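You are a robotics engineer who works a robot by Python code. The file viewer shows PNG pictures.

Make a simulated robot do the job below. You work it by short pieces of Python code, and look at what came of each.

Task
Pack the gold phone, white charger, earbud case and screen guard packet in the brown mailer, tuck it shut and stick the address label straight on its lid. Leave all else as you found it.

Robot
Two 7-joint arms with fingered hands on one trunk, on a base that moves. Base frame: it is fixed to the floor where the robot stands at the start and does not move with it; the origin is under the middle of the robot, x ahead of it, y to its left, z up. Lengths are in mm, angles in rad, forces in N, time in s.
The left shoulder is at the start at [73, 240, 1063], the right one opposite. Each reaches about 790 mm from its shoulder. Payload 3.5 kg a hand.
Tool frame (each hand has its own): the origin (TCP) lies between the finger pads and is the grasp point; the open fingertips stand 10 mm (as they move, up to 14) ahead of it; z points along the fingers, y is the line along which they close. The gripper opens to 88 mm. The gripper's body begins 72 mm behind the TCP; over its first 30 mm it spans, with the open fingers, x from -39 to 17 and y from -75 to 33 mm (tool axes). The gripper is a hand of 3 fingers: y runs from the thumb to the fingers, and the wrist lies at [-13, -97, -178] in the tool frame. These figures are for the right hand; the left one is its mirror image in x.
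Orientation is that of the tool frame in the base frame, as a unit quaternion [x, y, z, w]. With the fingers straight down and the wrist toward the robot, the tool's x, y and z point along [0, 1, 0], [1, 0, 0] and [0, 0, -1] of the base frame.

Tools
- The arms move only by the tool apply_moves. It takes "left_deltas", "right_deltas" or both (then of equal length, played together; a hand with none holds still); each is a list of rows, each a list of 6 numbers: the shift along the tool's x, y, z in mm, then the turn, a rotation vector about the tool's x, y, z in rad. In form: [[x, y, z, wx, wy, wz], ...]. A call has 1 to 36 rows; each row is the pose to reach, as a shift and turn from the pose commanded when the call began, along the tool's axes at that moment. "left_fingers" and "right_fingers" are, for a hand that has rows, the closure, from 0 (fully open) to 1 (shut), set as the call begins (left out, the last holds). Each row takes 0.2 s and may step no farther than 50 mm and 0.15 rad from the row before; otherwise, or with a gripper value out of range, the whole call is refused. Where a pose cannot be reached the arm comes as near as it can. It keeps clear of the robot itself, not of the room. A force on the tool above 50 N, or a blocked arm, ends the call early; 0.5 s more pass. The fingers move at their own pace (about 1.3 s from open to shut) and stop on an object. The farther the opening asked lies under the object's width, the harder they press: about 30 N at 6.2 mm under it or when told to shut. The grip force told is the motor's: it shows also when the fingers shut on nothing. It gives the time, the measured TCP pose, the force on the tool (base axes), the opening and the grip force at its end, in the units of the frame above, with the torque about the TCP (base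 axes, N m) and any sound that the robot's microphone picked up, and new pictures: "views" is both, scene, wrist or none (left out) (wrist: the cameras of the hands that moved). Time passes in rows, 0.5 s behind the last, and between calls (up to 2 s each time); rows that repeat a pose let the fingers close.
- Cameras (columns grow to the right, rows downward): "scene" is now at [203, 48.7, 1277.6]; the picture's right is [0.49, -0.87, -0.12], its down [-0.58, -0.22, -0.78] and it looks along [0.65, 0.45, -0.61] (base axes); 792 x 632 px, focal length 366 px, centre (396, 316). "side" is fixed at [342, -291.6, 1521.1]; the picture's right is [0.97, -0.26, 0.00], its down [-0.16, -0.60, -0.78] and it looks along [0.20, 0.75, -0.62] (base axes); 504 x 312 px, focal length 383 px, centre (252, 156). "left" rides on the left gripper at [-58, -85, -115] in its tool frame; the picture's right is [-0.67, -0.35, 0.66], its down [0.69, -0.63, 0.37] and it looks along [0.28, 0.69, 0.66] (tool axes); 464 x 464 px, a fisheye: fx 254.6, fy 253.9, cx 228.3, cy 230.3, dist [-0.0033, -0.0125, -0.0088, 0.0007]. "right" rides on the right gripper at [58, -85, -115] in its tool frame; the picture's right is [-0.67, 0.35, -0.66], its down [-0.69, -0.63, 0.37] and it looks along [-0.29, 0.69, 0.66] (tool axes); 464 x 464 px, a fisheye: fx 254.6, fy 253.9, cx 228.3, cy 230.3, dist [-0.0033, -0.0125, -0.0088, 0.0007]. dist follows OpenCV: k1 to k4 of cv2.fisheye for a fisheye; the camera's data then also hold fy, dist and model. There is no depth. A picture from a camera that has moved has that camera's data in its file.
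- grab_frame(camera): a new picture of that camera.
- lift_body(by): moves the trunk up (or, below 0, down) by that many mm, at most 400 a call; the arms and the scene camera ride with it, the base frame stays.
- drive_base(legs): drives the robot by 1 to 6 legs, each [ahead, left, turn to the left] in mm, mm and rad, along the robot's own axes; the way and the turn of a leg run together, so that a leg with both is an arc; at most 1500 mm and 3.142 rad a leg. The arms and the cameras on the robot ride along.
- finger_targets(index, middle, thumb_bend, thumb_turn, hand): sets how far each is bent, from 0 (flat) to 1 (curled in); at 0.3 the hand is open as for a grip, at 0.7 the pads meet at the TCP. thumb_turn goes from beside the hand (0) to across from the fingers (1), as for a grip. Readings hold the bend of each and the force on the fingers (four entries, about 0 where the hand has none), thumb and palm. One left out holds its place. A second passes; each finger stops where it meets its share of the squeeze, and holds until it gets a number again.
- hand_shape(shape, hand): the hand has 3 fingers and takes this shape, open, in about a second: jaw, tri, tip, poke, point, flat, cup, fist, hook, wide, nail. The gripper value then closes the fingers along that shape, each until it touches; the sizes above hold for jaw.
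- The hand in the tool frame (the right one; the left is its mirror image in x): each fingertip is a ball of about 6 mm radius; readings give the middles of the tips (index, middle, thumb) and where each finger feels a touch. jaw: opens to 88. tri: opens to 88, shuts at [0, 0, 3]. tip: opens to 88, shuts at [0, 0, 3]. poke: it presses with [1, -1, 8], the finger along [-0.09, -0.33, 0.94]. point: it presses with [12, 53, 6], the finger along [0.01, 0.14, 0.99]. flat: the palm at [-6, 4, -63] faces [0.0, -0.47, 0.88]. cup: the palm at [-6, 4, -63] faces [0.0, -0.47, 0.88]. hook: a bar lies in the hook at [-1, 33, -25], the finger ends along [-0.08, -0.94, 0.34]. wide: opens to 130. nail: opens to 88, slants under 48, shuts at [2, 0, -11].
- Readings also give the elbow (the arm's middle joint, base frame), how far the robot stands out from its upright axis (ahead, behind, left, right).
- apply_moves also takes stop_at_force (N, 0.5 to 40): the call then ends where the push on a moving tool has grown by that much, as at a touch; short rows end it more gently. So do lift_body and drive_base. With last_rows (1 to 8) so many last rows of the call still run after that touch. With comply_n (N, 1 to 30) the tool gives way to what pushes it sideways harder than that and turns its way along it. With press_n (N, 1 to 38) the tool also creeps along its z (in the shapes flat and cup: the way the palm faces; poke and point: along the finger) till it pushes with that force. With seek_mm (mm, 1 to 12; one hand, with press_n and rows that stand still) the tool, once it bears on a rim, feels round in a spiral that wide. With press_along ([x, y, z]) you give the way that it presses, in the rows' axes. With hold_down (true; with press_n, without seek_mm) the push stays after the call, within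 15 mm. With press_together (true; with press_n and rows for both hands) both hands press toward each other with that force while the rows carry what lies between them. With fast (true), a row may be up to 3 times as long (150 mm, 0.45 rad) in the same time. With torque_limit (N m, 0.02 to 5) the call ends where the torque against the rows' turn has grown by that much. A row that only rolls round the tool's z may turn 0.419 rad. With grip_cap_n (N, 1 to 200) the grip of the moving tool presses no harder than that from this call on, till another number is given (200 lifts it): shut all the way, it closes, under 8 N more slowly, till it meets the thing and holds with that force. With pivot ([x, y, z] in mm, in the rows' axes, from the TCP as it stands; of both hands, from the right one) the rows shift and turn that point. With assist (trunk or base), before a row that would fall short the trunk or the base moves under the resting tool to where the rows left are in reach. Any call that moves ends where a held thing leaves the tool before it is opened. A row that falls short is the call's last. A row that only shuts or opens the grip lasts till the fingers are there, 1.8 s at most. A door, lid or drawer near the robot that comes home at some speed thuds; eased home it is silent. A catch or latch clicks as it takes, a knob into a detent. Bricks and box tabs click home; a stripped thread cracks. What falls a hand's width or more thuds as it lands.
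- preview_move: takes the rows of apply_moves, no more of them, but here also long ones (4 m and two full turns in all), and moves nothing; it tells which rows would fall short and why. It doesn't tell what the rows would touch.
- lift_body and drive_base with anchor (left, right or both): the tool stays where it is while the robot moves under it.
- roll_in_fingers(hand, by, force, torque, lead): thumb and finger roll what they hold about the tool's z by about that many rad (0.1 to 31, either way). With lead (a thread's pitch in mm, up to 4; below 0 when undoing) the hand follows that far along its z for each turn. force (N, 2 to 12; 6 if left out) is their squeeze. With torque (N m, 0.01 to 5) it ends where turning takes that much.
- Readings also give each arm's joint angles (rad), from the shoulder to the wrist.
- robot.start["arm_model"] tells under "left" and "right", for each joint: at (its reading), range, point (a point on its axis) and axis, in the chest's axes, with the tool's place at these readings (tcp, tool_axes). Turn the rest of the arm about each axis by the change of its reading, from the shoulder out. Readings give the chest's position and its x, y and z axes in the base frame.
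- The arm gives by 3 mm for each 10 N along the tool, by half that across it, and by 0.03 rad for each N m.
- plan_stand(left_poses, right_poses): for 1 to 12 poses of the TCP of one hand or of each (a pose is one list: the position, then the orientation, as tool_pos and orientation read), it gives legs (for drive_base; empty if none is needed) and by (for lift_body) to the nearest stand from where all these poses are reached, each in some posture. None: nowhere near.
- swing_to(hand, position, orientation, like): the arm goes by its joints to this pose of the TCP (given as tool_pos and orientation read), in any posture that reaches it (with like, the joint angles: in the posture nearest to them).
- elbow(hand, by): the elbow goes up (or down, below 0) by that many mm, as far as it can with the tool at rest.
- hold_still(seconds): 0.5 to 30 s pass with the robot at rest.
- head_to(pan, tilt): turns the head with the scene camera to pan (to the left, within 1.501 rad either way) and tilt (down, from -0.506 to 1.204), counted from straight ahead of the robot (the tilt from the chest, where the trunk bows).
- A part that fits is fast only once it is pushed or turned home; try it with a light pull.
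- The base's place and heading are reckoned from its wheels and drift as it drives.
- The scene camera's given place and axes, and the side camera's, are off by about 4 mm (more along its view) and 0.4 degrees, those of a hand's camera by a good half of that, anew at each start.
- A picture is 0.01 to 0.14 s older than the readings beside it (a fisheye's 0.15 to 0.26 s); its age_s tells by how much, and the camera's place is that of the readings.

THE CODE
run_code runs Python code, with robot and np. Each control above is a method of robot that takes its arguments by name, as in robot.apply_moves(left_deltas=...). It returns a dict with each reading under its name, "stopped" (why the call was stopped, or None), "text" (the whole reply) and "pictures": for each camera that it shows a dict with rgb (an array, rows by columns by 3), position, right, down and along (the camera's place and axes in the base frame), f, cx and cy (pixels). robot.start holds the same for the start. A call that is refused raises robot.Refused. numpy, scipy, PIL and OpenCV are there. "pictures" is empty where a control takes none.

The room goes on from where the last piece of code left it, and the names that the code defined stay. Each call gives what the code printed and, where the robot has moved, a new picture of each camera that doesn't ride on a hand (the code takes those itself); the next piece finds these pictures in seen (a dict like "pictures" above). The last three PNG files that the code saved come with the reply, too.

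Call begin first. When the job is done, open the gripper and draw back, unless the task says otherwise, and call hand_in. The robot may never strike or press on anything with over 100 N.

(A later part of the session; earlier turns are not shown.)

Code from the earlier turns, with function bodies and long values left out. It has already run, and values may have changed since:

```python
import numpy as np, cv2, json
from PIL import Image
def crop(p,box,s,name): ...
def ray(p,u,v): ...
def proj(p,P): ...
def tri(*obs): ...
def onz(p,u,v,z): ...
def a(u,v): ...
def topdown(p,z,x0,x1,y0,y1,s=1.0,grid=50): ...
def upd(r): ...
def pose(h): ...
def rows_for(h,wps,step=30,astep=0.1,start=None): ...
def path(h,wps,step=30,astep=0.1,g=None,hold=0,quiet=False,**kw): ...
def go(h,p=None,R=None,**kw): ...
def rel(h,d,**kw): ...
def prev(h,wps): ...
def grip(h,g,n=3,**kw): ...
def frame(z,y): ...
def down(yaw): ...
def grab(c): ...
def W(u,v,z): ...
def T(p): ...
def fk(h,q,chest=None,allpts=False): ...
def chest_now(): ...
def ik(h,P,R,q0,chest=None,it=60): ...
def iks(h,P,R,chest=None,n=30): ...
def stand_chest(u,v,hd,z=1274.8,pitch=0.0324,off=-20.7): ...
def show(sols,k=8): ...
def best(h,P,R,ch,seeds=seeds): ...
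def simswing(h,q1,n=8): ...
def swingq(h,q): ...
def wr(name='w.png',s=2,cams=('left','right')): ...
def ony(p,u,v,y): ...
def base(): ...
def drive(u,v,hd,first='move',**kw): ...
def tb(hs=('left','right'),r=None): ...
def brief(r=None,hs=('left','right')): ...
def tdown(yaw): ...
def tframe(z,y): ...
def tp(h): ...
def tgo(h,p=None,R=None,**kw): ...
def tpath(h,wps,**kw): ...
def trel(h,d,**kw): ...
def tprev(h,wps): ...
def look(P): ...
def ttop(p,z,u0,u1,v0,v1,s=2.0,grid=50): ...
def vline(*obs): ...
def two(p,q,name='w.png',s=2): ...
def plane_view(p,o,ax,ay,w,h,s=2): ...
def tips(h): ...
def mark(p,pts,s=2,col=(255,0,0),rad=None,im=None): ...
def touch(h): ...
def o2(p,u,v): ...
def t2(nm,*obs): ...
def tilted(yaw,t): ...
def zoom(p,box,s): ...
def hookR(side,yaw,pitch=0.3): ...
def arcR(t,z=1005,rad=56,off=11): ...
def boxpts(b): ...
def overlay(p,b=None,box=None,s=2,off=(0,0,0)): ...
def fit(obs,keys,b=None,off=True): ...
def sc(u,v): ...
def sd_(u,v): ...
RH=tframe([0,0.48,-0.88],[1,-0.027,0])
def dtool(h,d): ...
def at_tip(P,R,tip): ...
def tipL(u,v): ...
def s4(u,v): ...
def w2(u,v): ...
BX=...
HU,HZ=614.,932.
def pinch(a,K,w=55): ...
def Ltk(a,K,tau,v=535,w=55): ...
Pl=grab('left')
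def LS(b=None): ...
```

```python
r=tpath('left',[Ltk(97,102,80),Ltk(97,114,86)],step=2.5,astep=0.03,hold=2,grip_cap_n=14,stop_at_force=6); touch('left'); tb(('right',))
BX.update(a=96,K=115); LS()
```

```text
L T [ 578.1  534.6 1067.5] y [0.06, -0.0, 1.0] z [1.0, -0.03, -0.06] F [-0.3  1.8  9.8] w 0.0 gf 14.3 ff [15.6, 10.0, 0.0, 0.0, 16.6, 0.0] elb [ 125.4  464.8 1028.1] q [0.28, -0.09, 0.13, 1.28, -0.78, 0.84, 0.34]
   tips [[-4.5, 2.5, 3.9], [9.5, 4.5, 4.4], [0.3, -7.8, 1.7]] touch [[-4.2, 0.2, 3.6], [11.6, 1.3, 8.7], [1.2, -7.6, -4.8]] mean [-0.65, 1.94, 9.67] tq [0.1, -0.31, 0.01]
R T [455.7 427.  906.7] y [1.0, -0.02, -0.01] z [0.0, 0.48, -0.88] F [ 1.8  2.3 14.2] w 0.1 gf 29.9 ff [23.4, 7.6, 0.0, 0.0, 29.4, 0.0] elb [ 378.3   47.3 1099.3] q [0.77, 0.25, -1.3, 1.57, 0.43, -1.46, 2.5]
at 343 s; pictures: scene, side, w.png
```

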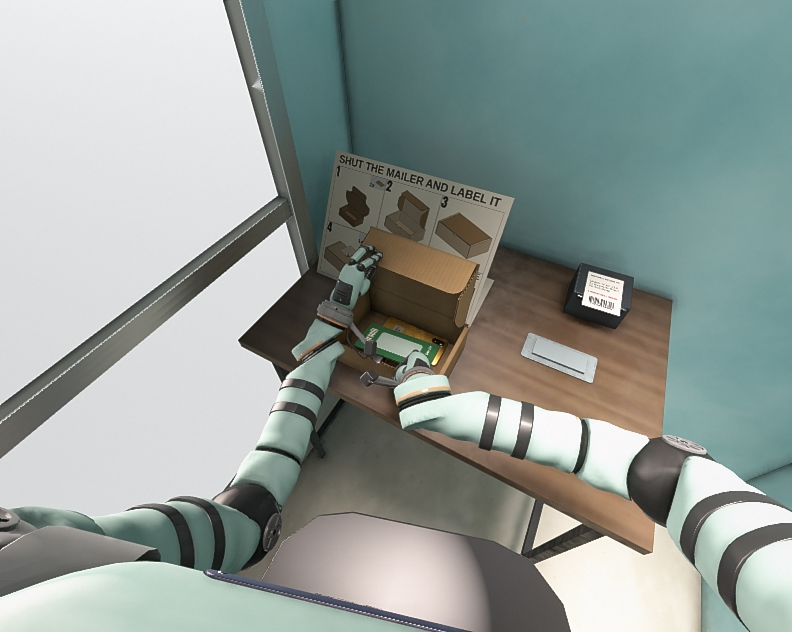

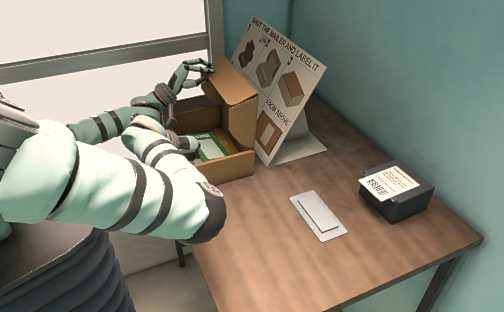

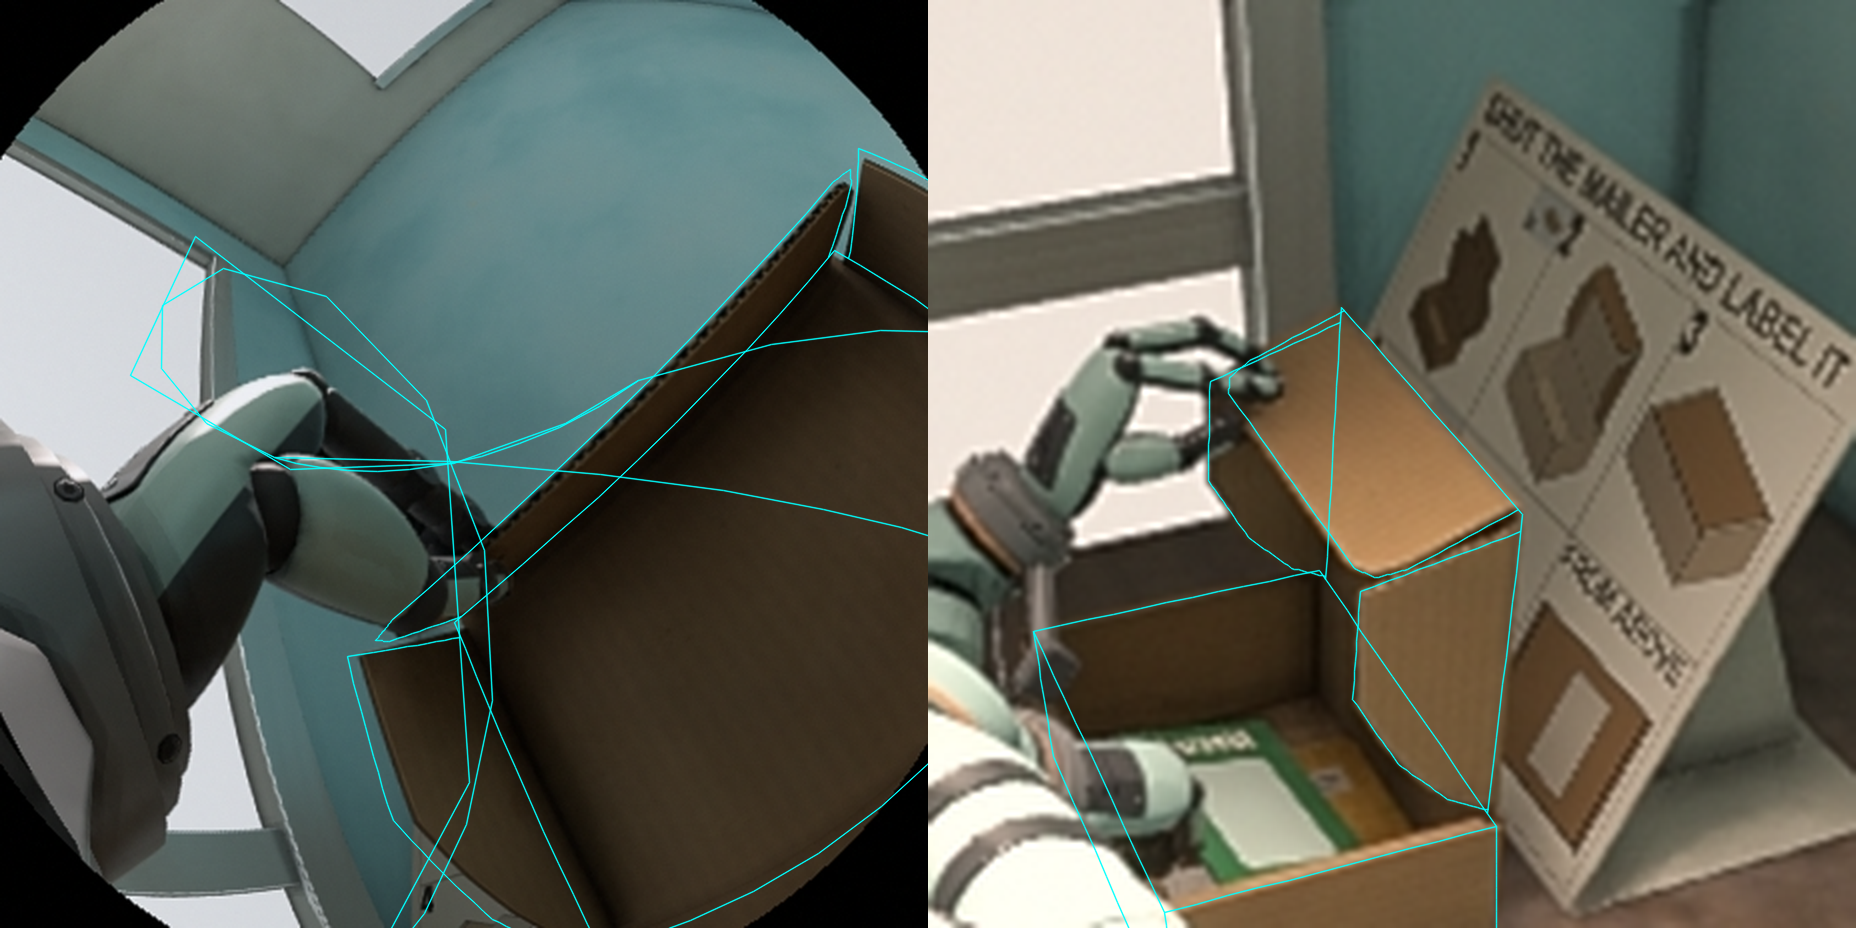

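```python
r=tpath('left',[Ltk(97,100,80),Ltk(97,82,72)],step=4,astep=0.04,hold=2); touch('left')
r=grip('left',0.45,n=4); touch('left')
r=tpath('left',[((530,545,1112),tilted(-0.03,1.15)),((490,570,1110),tilted(-0.1,1.0))],step=12,hold=2)
BX.update(a=96,K=72); LS()
```

```text
L T [ 581.3  534.9 1095.6] y [0.32, -0.01, 0.95] z [0.95, -0.03, -0.32] F [-0.   2.4  0.5] w 0.0 gf 14.1 ff [10.4, 3.7, 0.0, 0.1, 13.3, 0.0] elb [ 101.1  523.7 1028. ] q [0.23, 0.16, -0.15, 1.62, -0.63, 0.16, 0.78]
   tips [[-5.0, 0.4, 2.7], [8.8, 1.7, 3.4], [0.6, -8.8, 1.8]] touch [[-5.0, -2.0, 3.4], [8.6, -2.4, 3.7], [0.6, -4.7, 2.1]] mean [-0.56, 1.56, 0.63] tq [0.02, -0.04, -0.02]
L T [ 581.8  533.  1097. ] y [0.32, -0.01, 0.95] z [0.95, -0.03, -0.32] F [ 0.5  0.1 -0.6] w 49.2 gf 0.0 ff [0.1, 0.0, 0.1, 0.1, 0.1, 0.0] elb [ 101.1  523.7 1028. ] q [0.23, 0.16, -0.15, 1.61, -0.63, 0.16, 0.78]
   tips [[-3.3, 30.2, 2.7], [9.1, 30.2, 2.9], [0.1, -30.9, 3.0]] touch None mean [-0.37, 0.89, 0.58] tq [-0.03, -0.04, 0.0]
L T [ 489.1  570.4 1109. ] y [0.54, -0.05, 0.84] z [0.84, -0.09, -0.54] F [-0.1 -0.7  0.6] w 49.2 gf 0.0 ff [0.1, 0.0, 0.1, 0.0, 0.0, 0.0] elb [  12.   670.1 1093.7] q [0.11, 0.76, -0.34, 2.04, -0.2, -0.27, 1.08]
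at 351 s; pictures: scene, side, w.png
```

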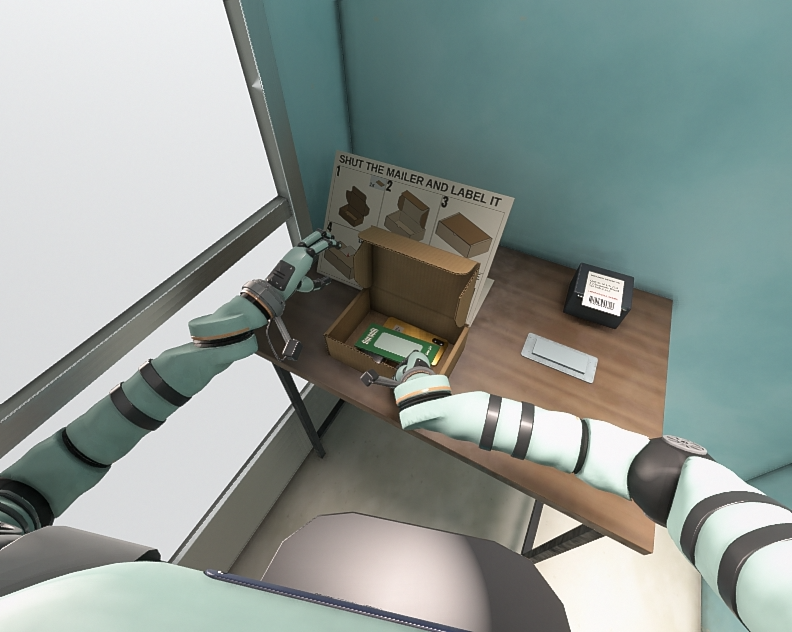

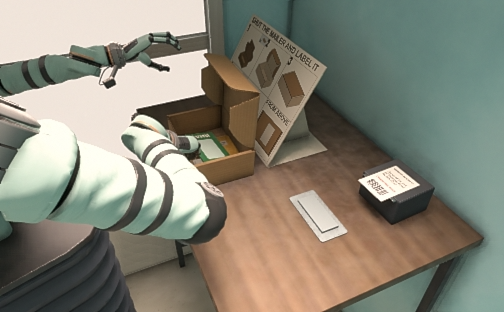

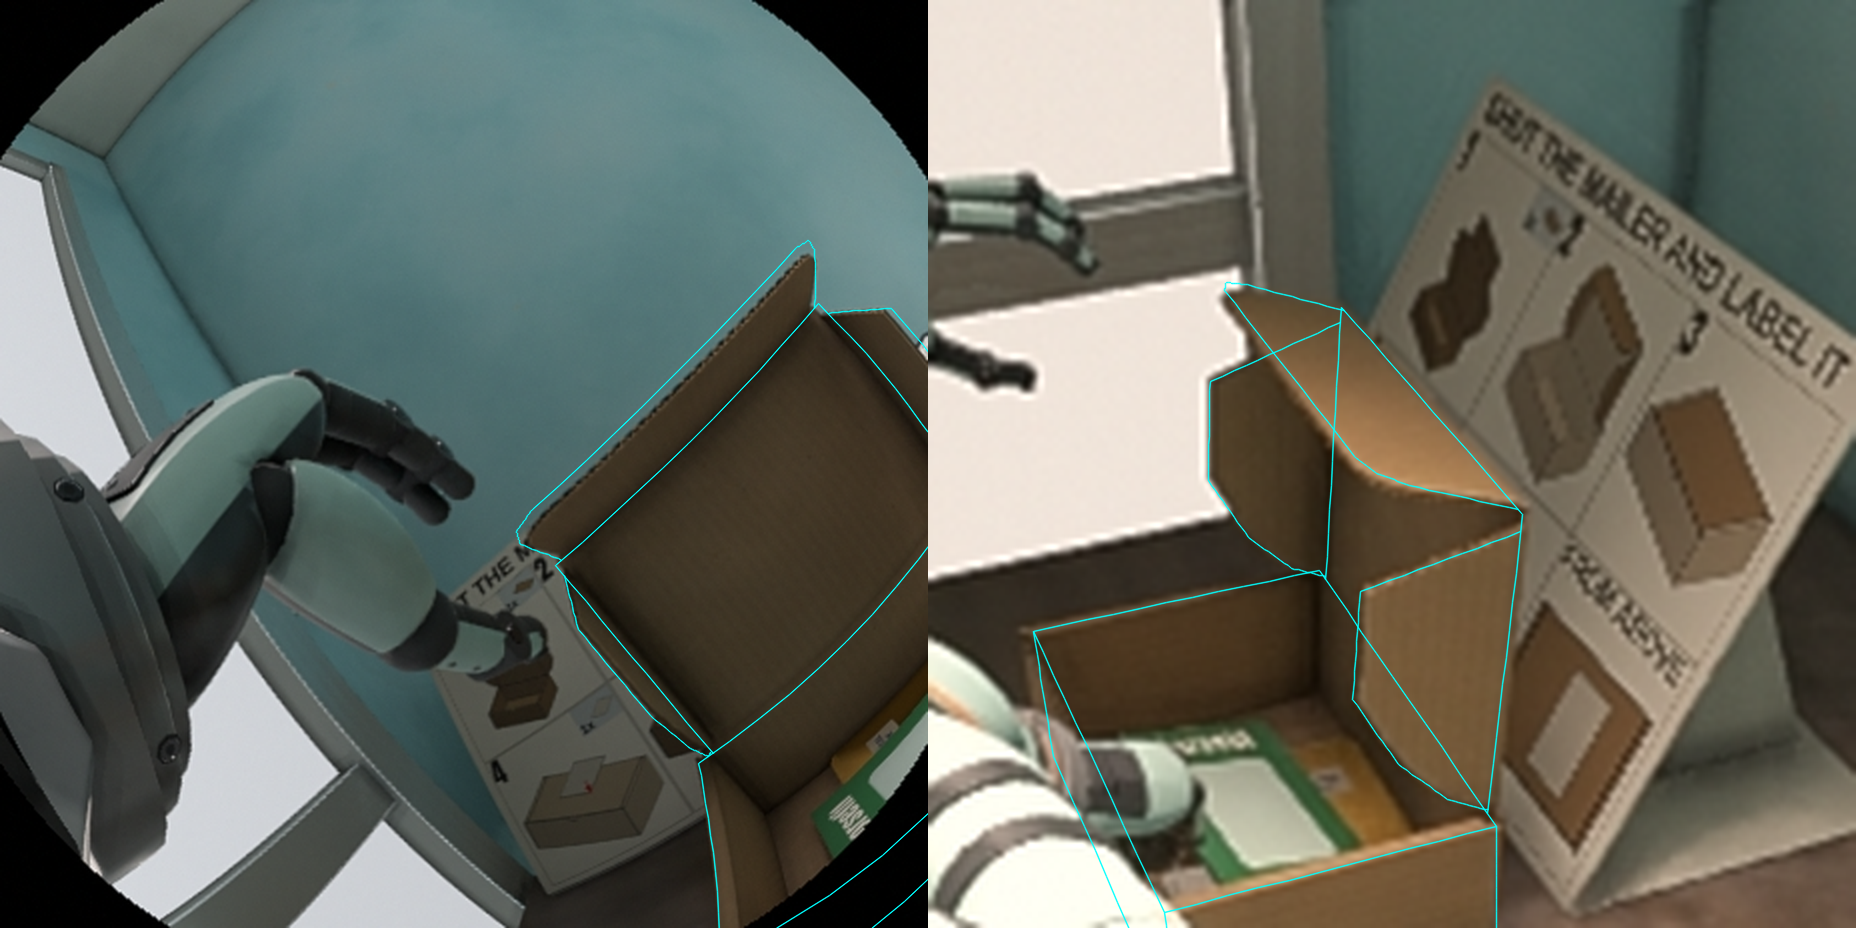

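```python
BX.update(a=96,K=75)
r=trel('right',(0,0,3),step=1)
r=grip('right',0.6,n=4)
r=tpath('right',[((456,405,955),None),((470,300,1000),tframe([0.1,0.55,-0.8],[1,0.6,0])),((540,260,1030),tilted(1.3,0.7))],step=20,astep=0.1)
r=grip('right',1.0,n=8,grip_cap_n=12); touch('right')
r=tpath('left',[((450,550,1020),tilted(-0.03,0.5)),((457,540,965),tilted(-0.03,0.1))],step=15,g=0.6,hold=2)
Pl=grab('left'); Image.fromarray(np.hstack([overlay(Pl),ttop(Pl,931,400,660,320,640,928/260,25)])).save('w.png')
```

```text
R T [454.9 427.5 907.5] y [1.0, -0.02, -0.01] z [0.0, 0.48, -0.88] F [ 1.9 -1.1  7.9] w 0.1 gf 30.4 ff [25.2, 6.7, 0.0, 0.0, 30.2, 0.1] elb [ 379.7   48.6 1102.6] q [0.76, 0.25, -1.3, 1.58, 0.44, -1.47, 2.5]
R T [456.6 428.6 908. ] y [1.0, -0.02, -0.01] z [-0.0, 0.48, -0.88] F [ 1.2  0.3 -0.3] w 35.9 gf 0.1 ff [0.0, 0.0, 0.1, 0.0, 0.0, 0.1] elb [ 381.3   48.8 1100. ] q [0.76, 0.25, -1.3, 1.58, 0.44, -1.47, 2.5]
R T [ 539.5  260.8 1025.8] y [0.2, 0.74, 0.64] z [0.17, 0.62, -0.77] F [ 0.3 -0.8 -0.8] w 35.9 gf 0.1 ff [0.0, 0.0, 0.0, 0.1, 0.0, 0.0] elb [ 354.1 -168.  1148.6] q [0.44, 0.94, -0.79, 1.85, -1.26, 0.27, 2.05]
R T [ 539.5  260.9 1025.8] y [0.2, 0.74, 0.64] z [0.17, 0.62, -0.77] F [0.4 0.  0.3] w 0.1 gf 12.1 ff [0.0, 0.0, 0.0, 0.0, 0.0, 0.1] elb [ 354.1 -168.  1148.6] q [0.44, 0.94, -0.79, 1.85, -1.26, 0.26, 2.05]
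   tips [[5.1, 1.5, 2.6], [-9.3, 1.0, 1.9], [-0.4, -2.6, 0.8]] touch None mean [-0.06, -0.02, 0.04] tq [0.03, 0.0, 0.01]
L T [455.  542.4 964.5] y [0.99, -0.03, 0.1] z [0.1, -0.0, -1.0] F [-0.3 -0.4  0.1] w 35.6 gf 0.1 ff [0.0, 0.0, 0.0, 0.0, 0.0, 0.0] elb [  94.1  710.1 1154.3] q [0.52, 0.92, -0.83, 1.97, 0.8, -1.14, 1.08]
Traceback (most recent call last):
  File "code82", line 8, in <module>
    Pl=grab('left'); Image.fromarray(np.hstack([overlay(Pl),ttop(Pl,931,400,660,320,640,928/260,25)])).save('w.png')
                                     ~~~~~~~~~^^^^^^^^^^^^^^^^^^^^^^^^^^^^^^^^^^^^^^^^^^^^^^^^^^^^^^^
ValueError: all the input array dimensions except for the concatenation axis must match exactly, but along dimension 0, the array at index 0 has size 928 and the array at index 1 has size 929
at 365 s; pictures: scene, side
```

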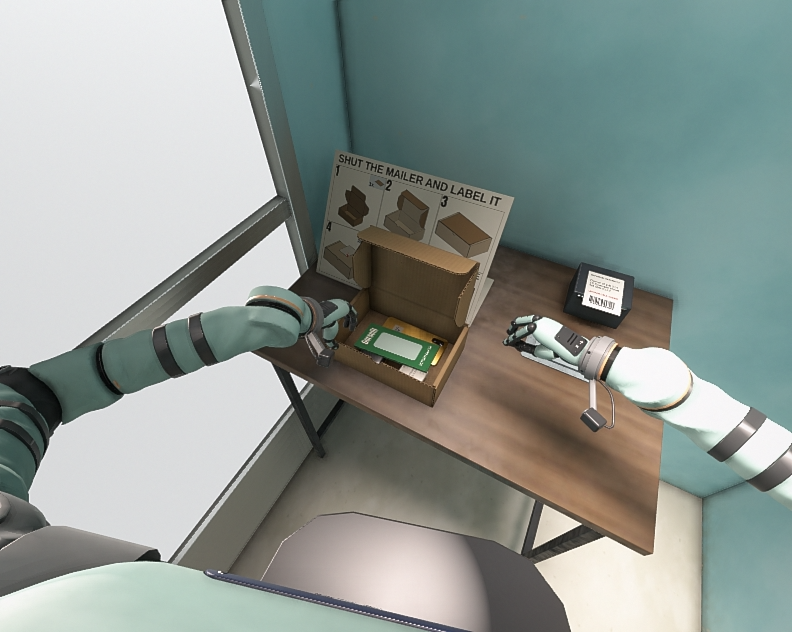

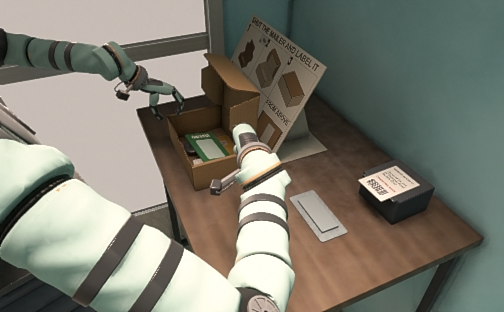

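```python
def mont(*ims,name='w.png',h=900):
    ims=[cv2.resize(np.ascontiguousarray(i),(int(i.shape[1]*h/i.shape[0]),h),interpolation=cv2.INTER_AREA if i.shape[0]>h else cv2.INTER_CUBIC) for i in ims]
    Image.fromarray(np.hstack(ims)).save(name)
r=tgo('left',(459,540,910),tilted(-0.03,0),step=10,hold=1)
r=grip('left',1.0,n=6,grip_cap_n=25)
r=upd(robot.apply_moves(left_deltas=[[0]*6]*8,press_n=10,hold_down=True)); tb(('left',))
RL=tilted(1.48,0.55)
HUR=611.
def lidR(a,s,v=392,off=9):
    a=np.radians(a); return (HUR-s*np.cos(a)+off*np.sin(a)+5.5,v,HZ+s*np.sin(a)+off*np.cos(a)+2)
tprev('right',[((650,290,1030),RL),((652,392,1030),None),(lidR(70,100),None),(lidR(30,70),None)])
r=tpath('right',[((650,290,1030),RL),((652,392,1030),None)],step=20,hold=1)
assert not r['stopped']
r=tpath('right',[(lidR(a,100),None) for a in (97,88,79,70)],step=5,hold=3); touch('right'); tb(('left',))
BX.update(a=70)
def RS(b=None): mont(overlay(grab('right'),b),overlay(grab('scene'),b,box=(300,190,530,420),s=4,off=(0,0,0)))
RS()
```

```text
L T [460.4 540.1 912. ] y [1.0, -0.03, 0.0] z [0.0, 0.0, -1.0] F [ 0.3 -0.4  0. ] w 35.6 gf 0.0 ff [0.1, 0.1, 0.0, 0.0, 0.0, 0.1] elb [ 113.7  691.6 1136.9] q [0.54, 0.83, -0.9, 1.79, 0.82, -1.1, 1.01]
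L T [460.8 539.3 910.4] y [1.0, -0.03, 0.0] z [0.0, 0.0, -1.0] F [-1.6  0.6 -0.5] w 0.0 gf 25.2 ff [14.8, 7.2, 0.1, 0.0, 23.0, 0.0] elb [ 115.8  693.1 1138.4] q [0.54, 0.83, -0.9, 1.79, 0.81, -1.1, 1.01]
L T [460.4 539.5 909.1] y [1.0, -0.03, 0.0] z [0.0, 0.0, -1.0] F [-2.9  2.3  9.3] w 0.0 gf 24.8 ff [15.9, 8.1, 0.0, 0.0, 25.9, 0.0] elb [ 113.1  691.7 1136. ] q [0.54, 0.83, -0.9, 1.78, 0.81, -1.09, 1.0]
every row is in reach
right fingertips at the last pose, as now bent (base frame): [[486.0, 481.0, 975.0], [500.0, 481.0, 975.0], [492.0, 476.0, 974.0]]
R T [ 653.2  394.  1029.9] y [0.08, 0.85, 0.52] z [0.06, 0.52, -0.85] F [-0.2  0.6  0.3] w 0.1 gf 12.2 ff [0.0, 0.0, 0.0, 0.0, 0.0, 0.0] elb [ 443.2   21.8 1183.9] q [0.99, 0.47, -0.89, 0.95, -1.21, 0.75, 1.69]
R T [ 592.1  389.6 1031.3] y [0.08, 0.85, 0.52] z [0.06, 0.52, -0.85] F [2.5 1.5 0.2] w 0.1 gf 12.2 ff [0.0, 0.1, 0.0, 0.0, 0.0, 0.1] elb [ 434.2  -28.5 1169.5] q [0.89, 0.6, -0.97, 1.35, -1.39, 0.54, 2.08]
   tips [[5.1, 1.5, 2.6], [-9.3, 1.0, 1.9], [-1.4, -2.1, 1.1]] touch None mean [2.24, 0.99, 0.11] tq [-0.01, 0.01, 0.0]
L T [459.7 539.2 908.9] y [1.0, -0.03, 0.0] z [0.0, 0.0, -1.0] F [-3.2  2.6  9.7] w 0.5 gf 24.8 ff [14.7, 10.7, 0.0, 0.1, 26.7, 0.0] elb [ 115.   688.  1136.7] q [0.53, 0.83, -0.9, 1.78, 0.81, -1.09, 1.0]
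at 379 s; pictures: scene, side, w.png
```

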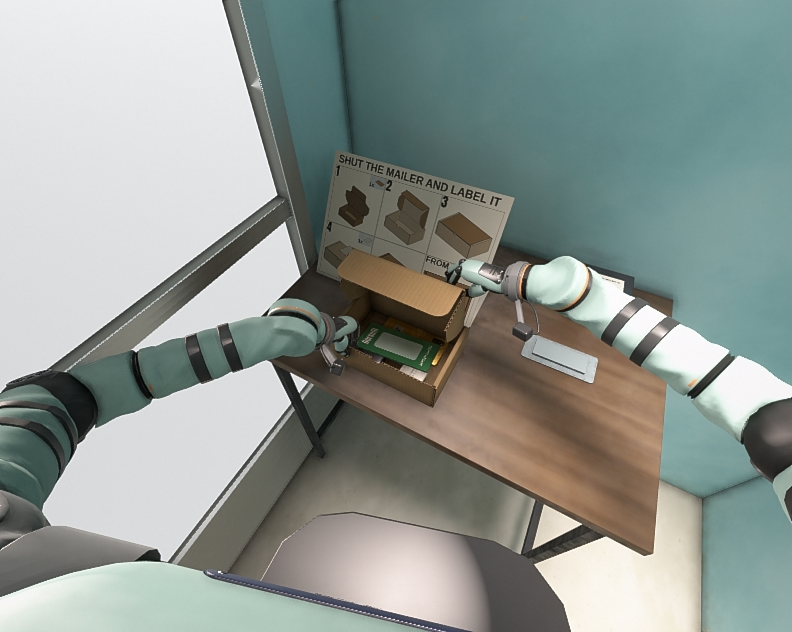

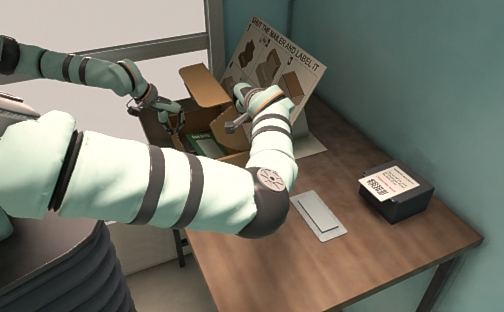

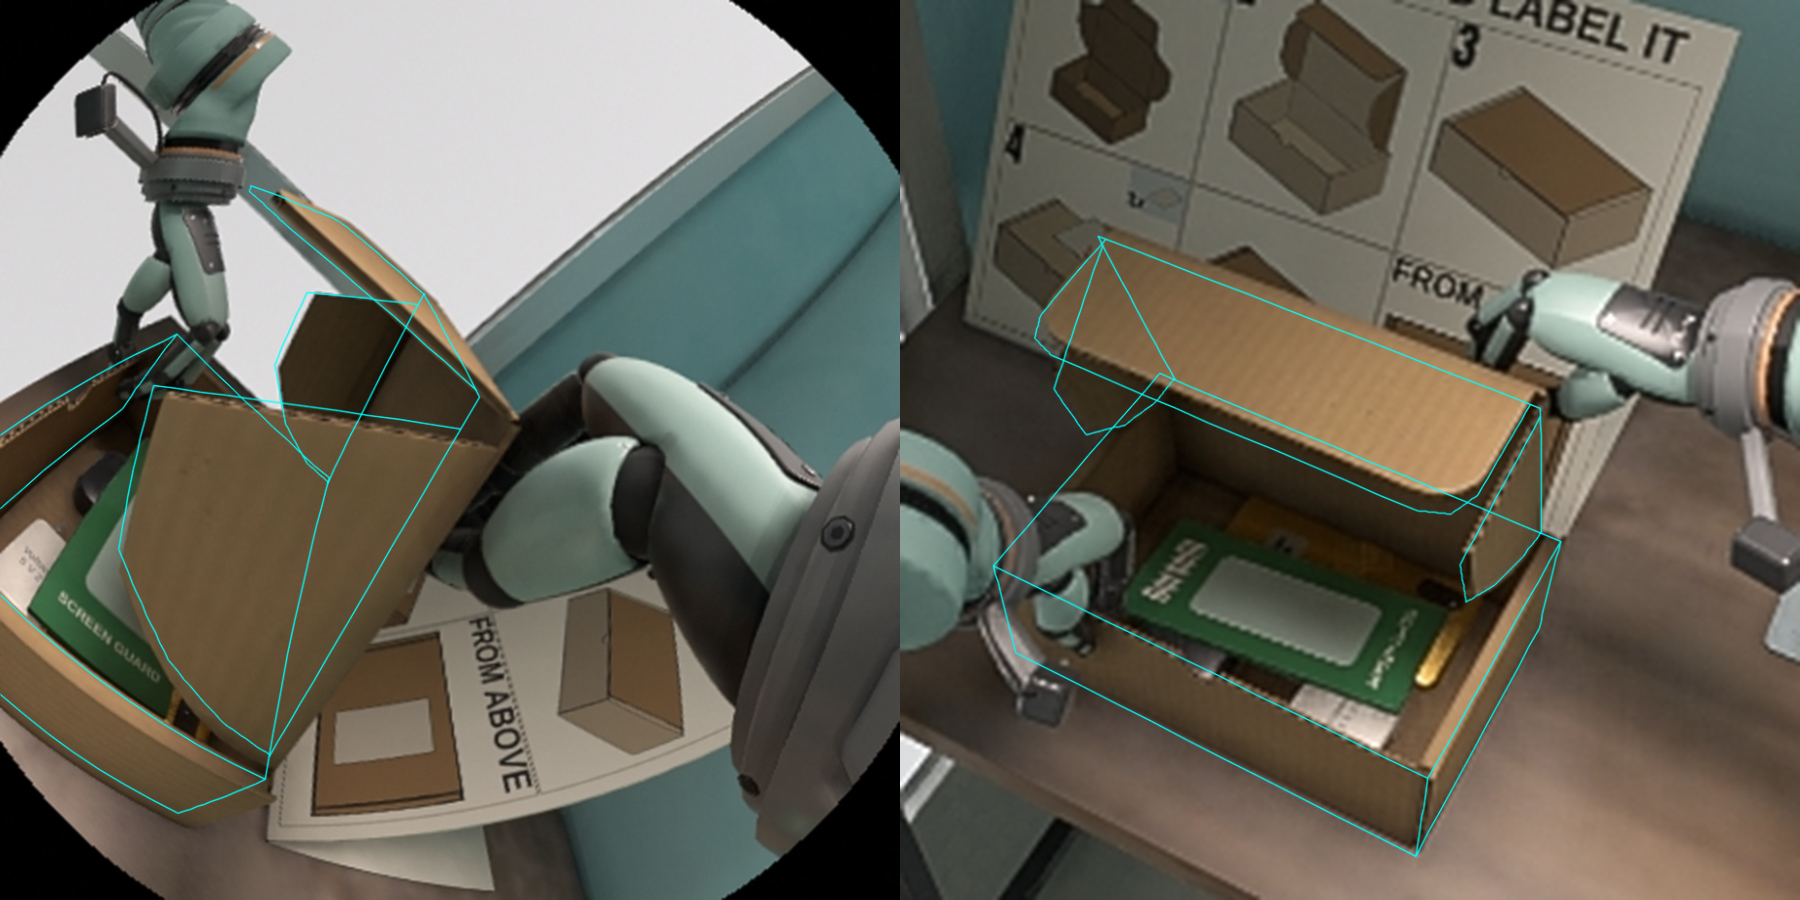

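```python
r=tpath('right',[(lidR(68,90),None)],step=2,hold=2); touch('right')
r=trel('left',(0,0,2.5),step=1)
r=grip('left',0.5,n=4)
r=tpath('left',[((450,540,946),None),((400,535,960),tilted(-0.03,0.4)),((370,520,975),tilted(-0.03,0.9))],step=12,astep=0.08,hold=1); tb(('right',))
r=grip('left',1.0,n=7,grip_cap_n=12); touch('left')
BX.update(a=70); mont(overlay(grab('left')),overlay(grab('right')))
```

```text
R T [ 591.2  392.5 1020.7] y [0.08, 0.85, 0.52] z [0.05, 0.52, -0.85] F [1.  0.1 2.3] w 0.1 gf 12.6 ff [0.1, 0.1, 0.0, 0.0, 0.1, 0.0] elb [ 431.2  -23.9 1162.4] q [0.88, 0.57, -0.96, 1.32, -1.38, 0.54, 2.04]
   tips [[5.1, 1.5, 2.6], [-9.3, 1.0, 1.9], [-1.4, -2.1, 1.1]] touch None mean [2.04, -0.5, 2.16] tq [-0.01, 0.03, -0.03]
L T [460.  539.2 909.8] y [1.0, -0.03, 0.0] z [0.0, -0.0, -1.0] F [-0.  -0.2  2.3] w 0.0 gf 24.8 ff [14.7, 7.1, 0.0, 0.1, 22.6, 0.0] elb [ 115.   688.  1136.7] q [0.53, 0.83, -0.9, 1.78, 0.81, -1.1, 1.0]
L T [458.6 539.9 907.8] y [1.0, -0.03, 0.0] z [0.0, 0.0, -1.0] F [-0.2  0.4 -0.6] w 42.9 gf 0.0 ff [0.0, 0.0, 0.1, 0.0, 0.0, 0.0] elb [ 111.5  692.8 1135. ] q [0.53, 0.83, -0.9, 1.78, 0.8, -1.09, 1.01]
L T [372.8 519.1 974.9] y [0.62, -0.02, 0.78] z [0.78, -0.03, -0.62] F [-0.2  0.5  0. ] w 43.1 gf 0.0 ff [0.0, 0.0, 0.1, 0.0, 0.0, 0.0] elb [-112.5  532.8 1044.9] q [-0.4, 0.42, -0.29, 2.06, -0.84, 0.02, 1.1]
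R T [ 590.8  392.6 1019.9] y [0.08, 0.85, 0.52] z [0.05, 0.52, -0.85] F [1.  0.  0.7] w 0.1 gf 12.4 ff [0.1, 0.1, 0.0, 0.0, 0.0, 0.0] elb [ 433.7  -23.7 1162.5] q [0.88, 0.57, -0.96, 1.32, -1.38, 0.54, 2.04]
L T [372.7 518.8 975. ] y [0.62, -0.02, 0.78] z [0.78, -0.03, -0.62] F [ 0.3  0.1 -0.6] w 0.0 gf 12.7 ff [0.1, 0.0, 0.1, 0.1, 0.0, 0.0] elb [-112.5  532.8 1044.9] q [-0.4, 0.42, -0.29, 2.06, -0.83, 0.02, 1.1]
   tips [[-4.3, 3.0, 4.0], [9.6, 0.2, 1.7], [0.3, -3.5, 2.3]] touch None mean [-0.07, -0.04, -0.07] tq [0.0, 0.01, -0.06]
at 391 s; pictures: scene, side, w.png
```

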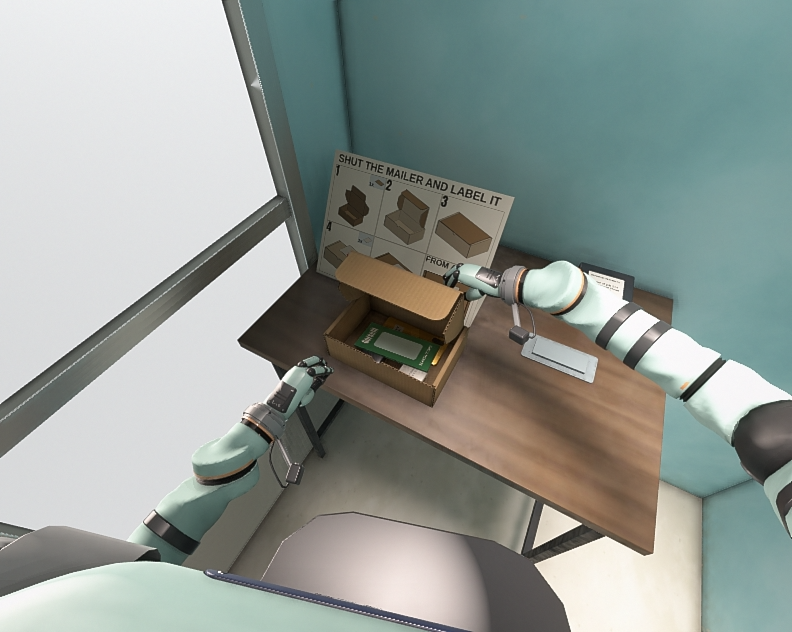

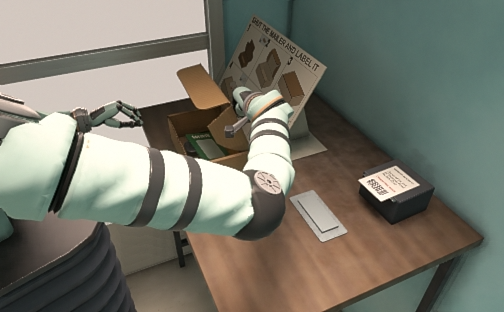

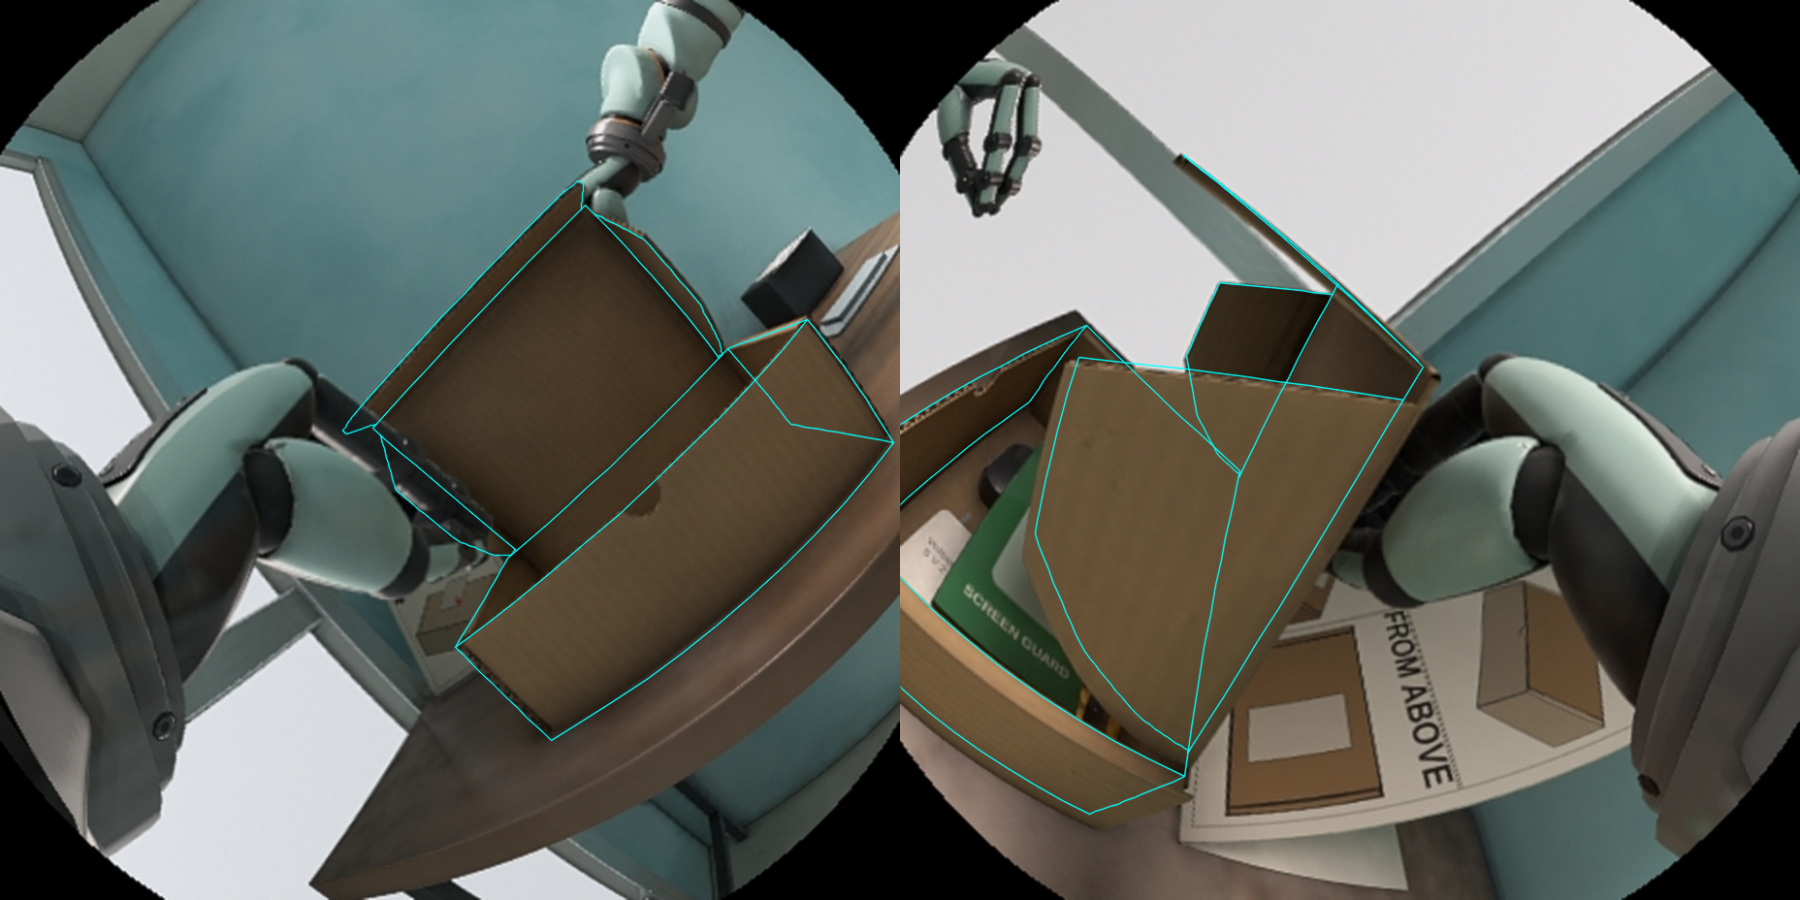

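```python
r=tpath('right',[(lidR(60,86),None),(lidR(52,82),None)],step=3,hold=3); touch('right')
BX.update(a=53); I1=overlay(grab('left'))
r=tpath('right',[(lidR(44,79),None),(lidR(36,76),None)],step=3,hold=3,stop_at_force=6); touch('right')
BX.update(a=37); mont(I1,overlay(grab('left')),name='a.png'); RS()
```

```text
R T [ 572.9  392.1 1003.8] y [0.08, 0.85, 0.52] z [0.05, 0.52, -0.85] F [ 1.5 -0.6  2.7] w 0.1 gf 11.5 ff [0.0, 0.1, 0.0, 0.0, 0.0, 0.0] elb [ 426.1  -31.1 1155.2] q [0.84, 0.58, -0.99, 1.37, -1.41, 0.48, 2.09]
   tips [[5.1, 1.5, 2.6], [-9.3, 1.0, 1.9], [-1.4, -2.1, 1.1]] touch None mean [1.72, 0.02, 2.94] tq [0.03, 0.01, -0.01]
R T [560.7 390.9 988.4] y [0.08, 0.85, 0.52] z [0.05, 0.52, -0.85] F [2.4 0.3 3. ] w 0.1 gf 12.1 ff [0.0, 0.0, 0.1, 0.0, 0.1, 0.0] elb [ 421.4  -33.9 1143.4] q [0.81, 0.57, -1.0, 1.39, -1.41, 0.45, 2.08]
   tips [[5.1, 1.5, 2.6], [-9.3, 1.0, 1.9], [-1.4, -2.1, 1.1]] touch None mean [2.67, 0.6, 3.26] tq [0.06, 0.03, -0.06]
at 396 s; pictures: scene, side, a.png, w.png
```

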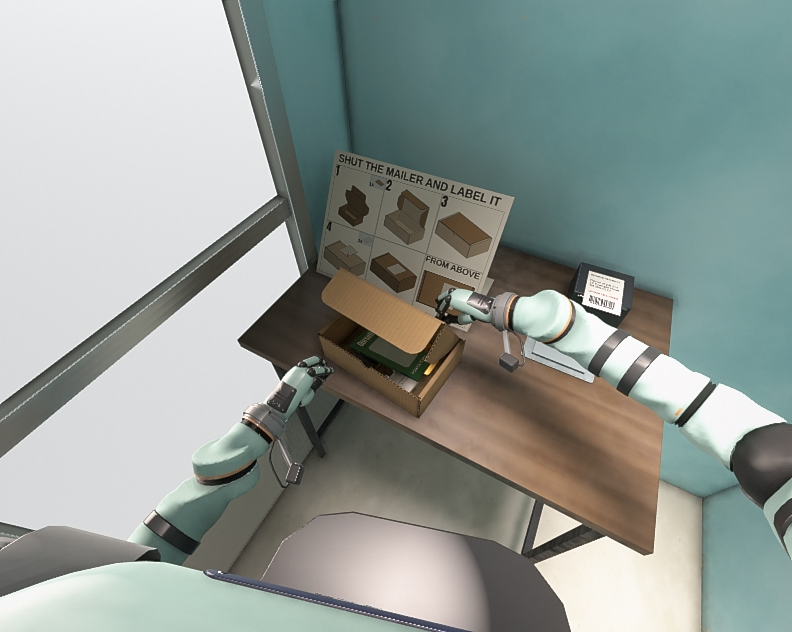

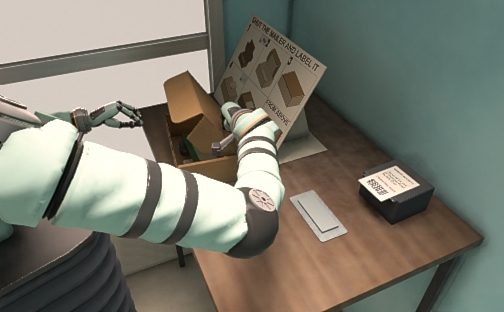

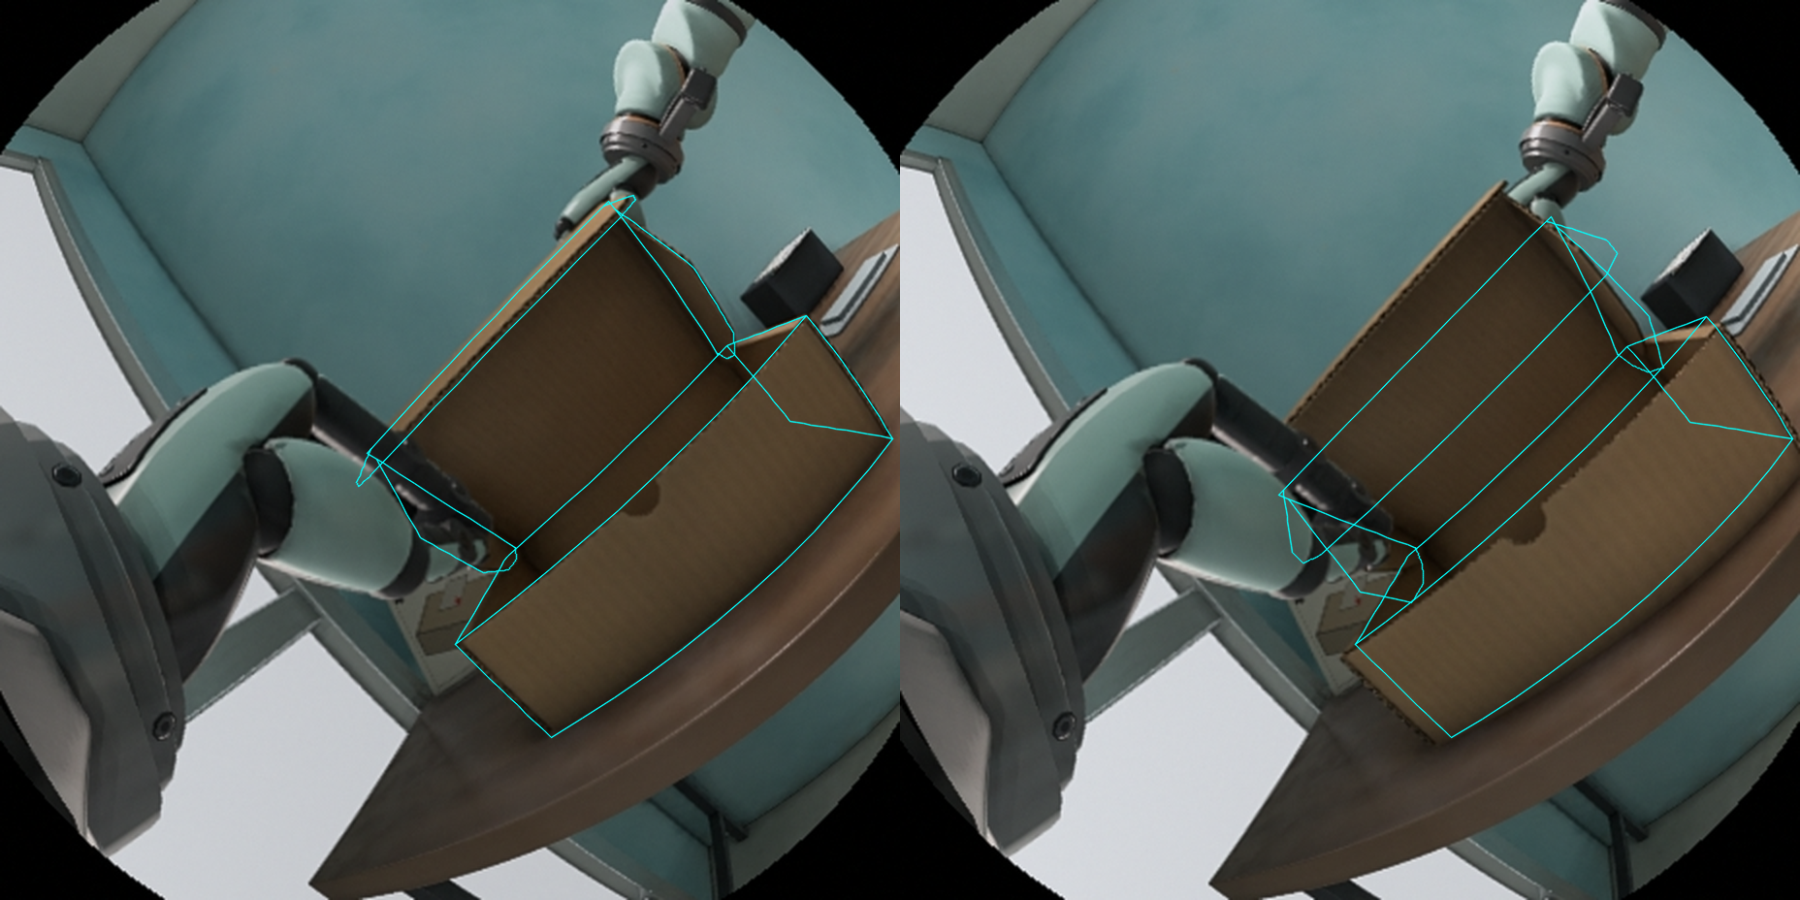

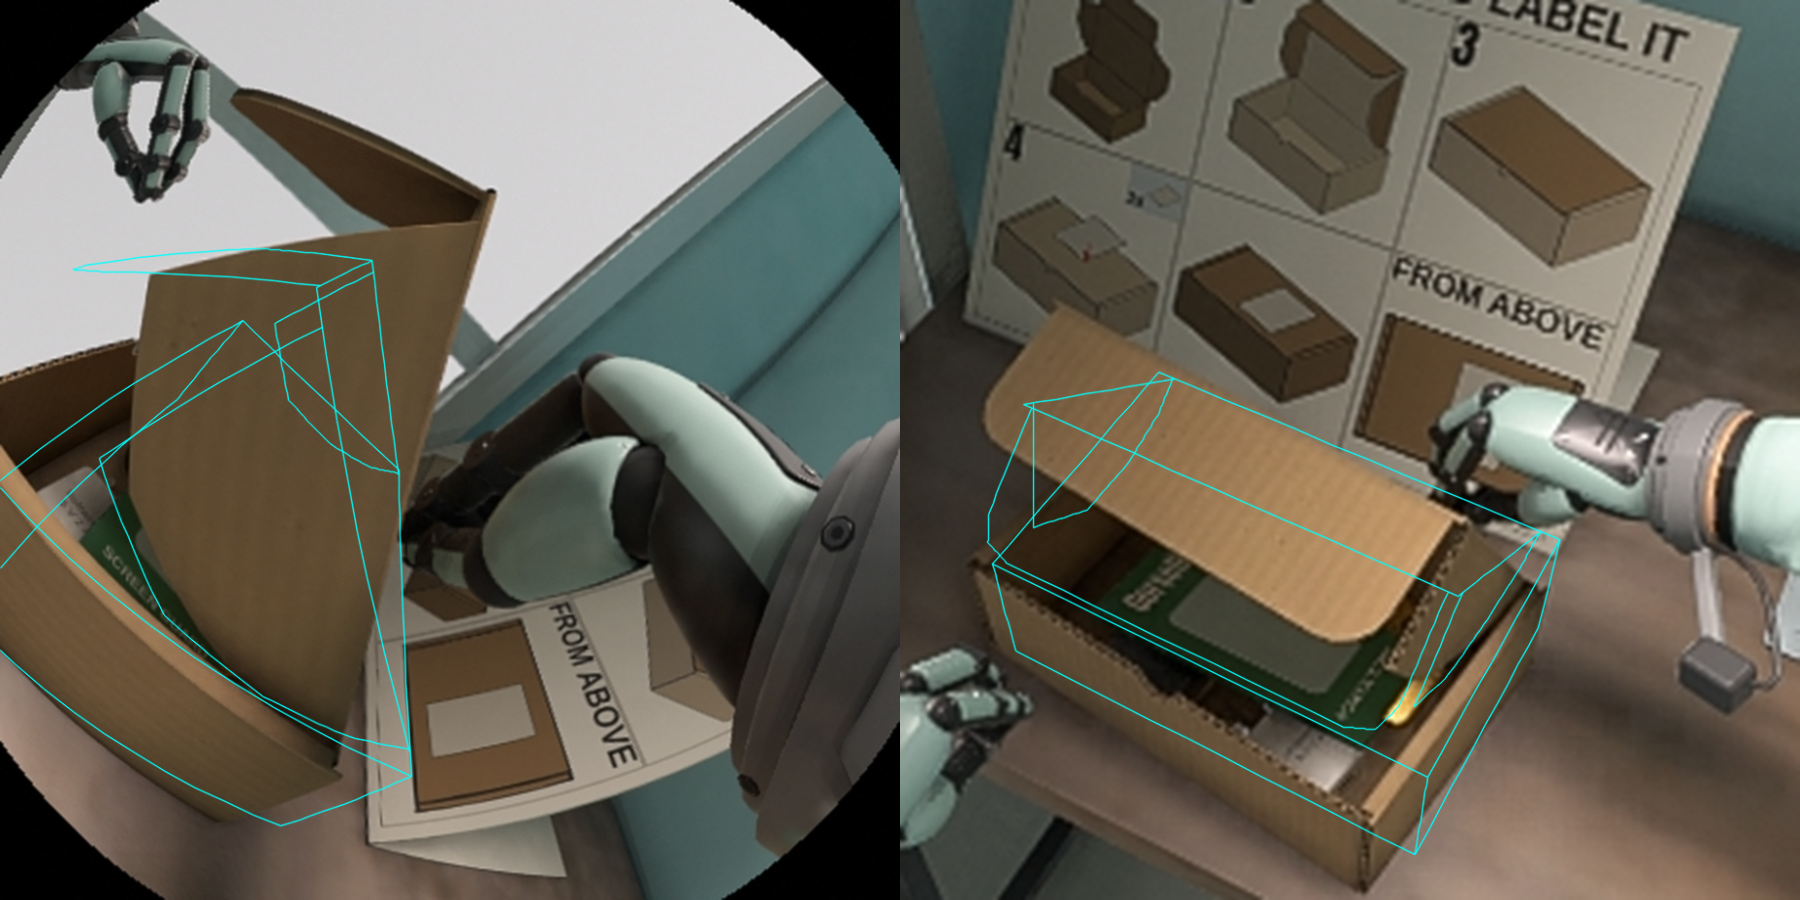

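```python
Pl=grab('left');Pr=grab('right');Ps=grab('scene')
def m9(u,v): return ((u%900)*464/900-.25,v*464/900-.25)
def ms(u,v): return (300+(u-900)*230/900-.5,190+v*230/900-.5)
BX.update(a=55)
obs=[(Pl,'FL',*m9(1342,655)),(Pl,'FR',*m9(1718,322)),(Pl,'FLb',*m9(1437,743)),(Pl,'cR',*m9(1503,183)),
(Pr,'cR',*m9(492,190)),(Pr,'dR4',*m9(150,275)),(Pr,'BR',*m9(340,776)),
(Ps,'FL',*ms(968,563)),(Ps,'FR',*ms(1371,822)),(Ps,'FRb',*ms(1365,891)),(Ps,'cR',*ms(1466,522)),(Ps,'cL',*ms(1057,303)),(Ps,'kR3',*ms(1325,637)),(Ps,'BR',*ms(1547,588))]
BX=fit(obs,['u','v','yaw','a','K','R'])
mont(overlay(Pl),overlay(Pr),name='a.png'); mont(overlay(Ps,box=(300,190,530,420),s=4),overlay(grab('side'),box=(150,50,300,200),s=6,off=(-3,-6,4)))
```

```text
{'u': 594.305, 'v': 460.34, 'yaw': -0.146, 'a': 57.211, 'K': 73.972, 'R': 93.657} rms 0.89 offs [ 0.6  2.1 -0.3 -0.6 -2.3  1.3 -0.3  3.9 -0.3]
at 396 s; pictures: a.png, w.png
```

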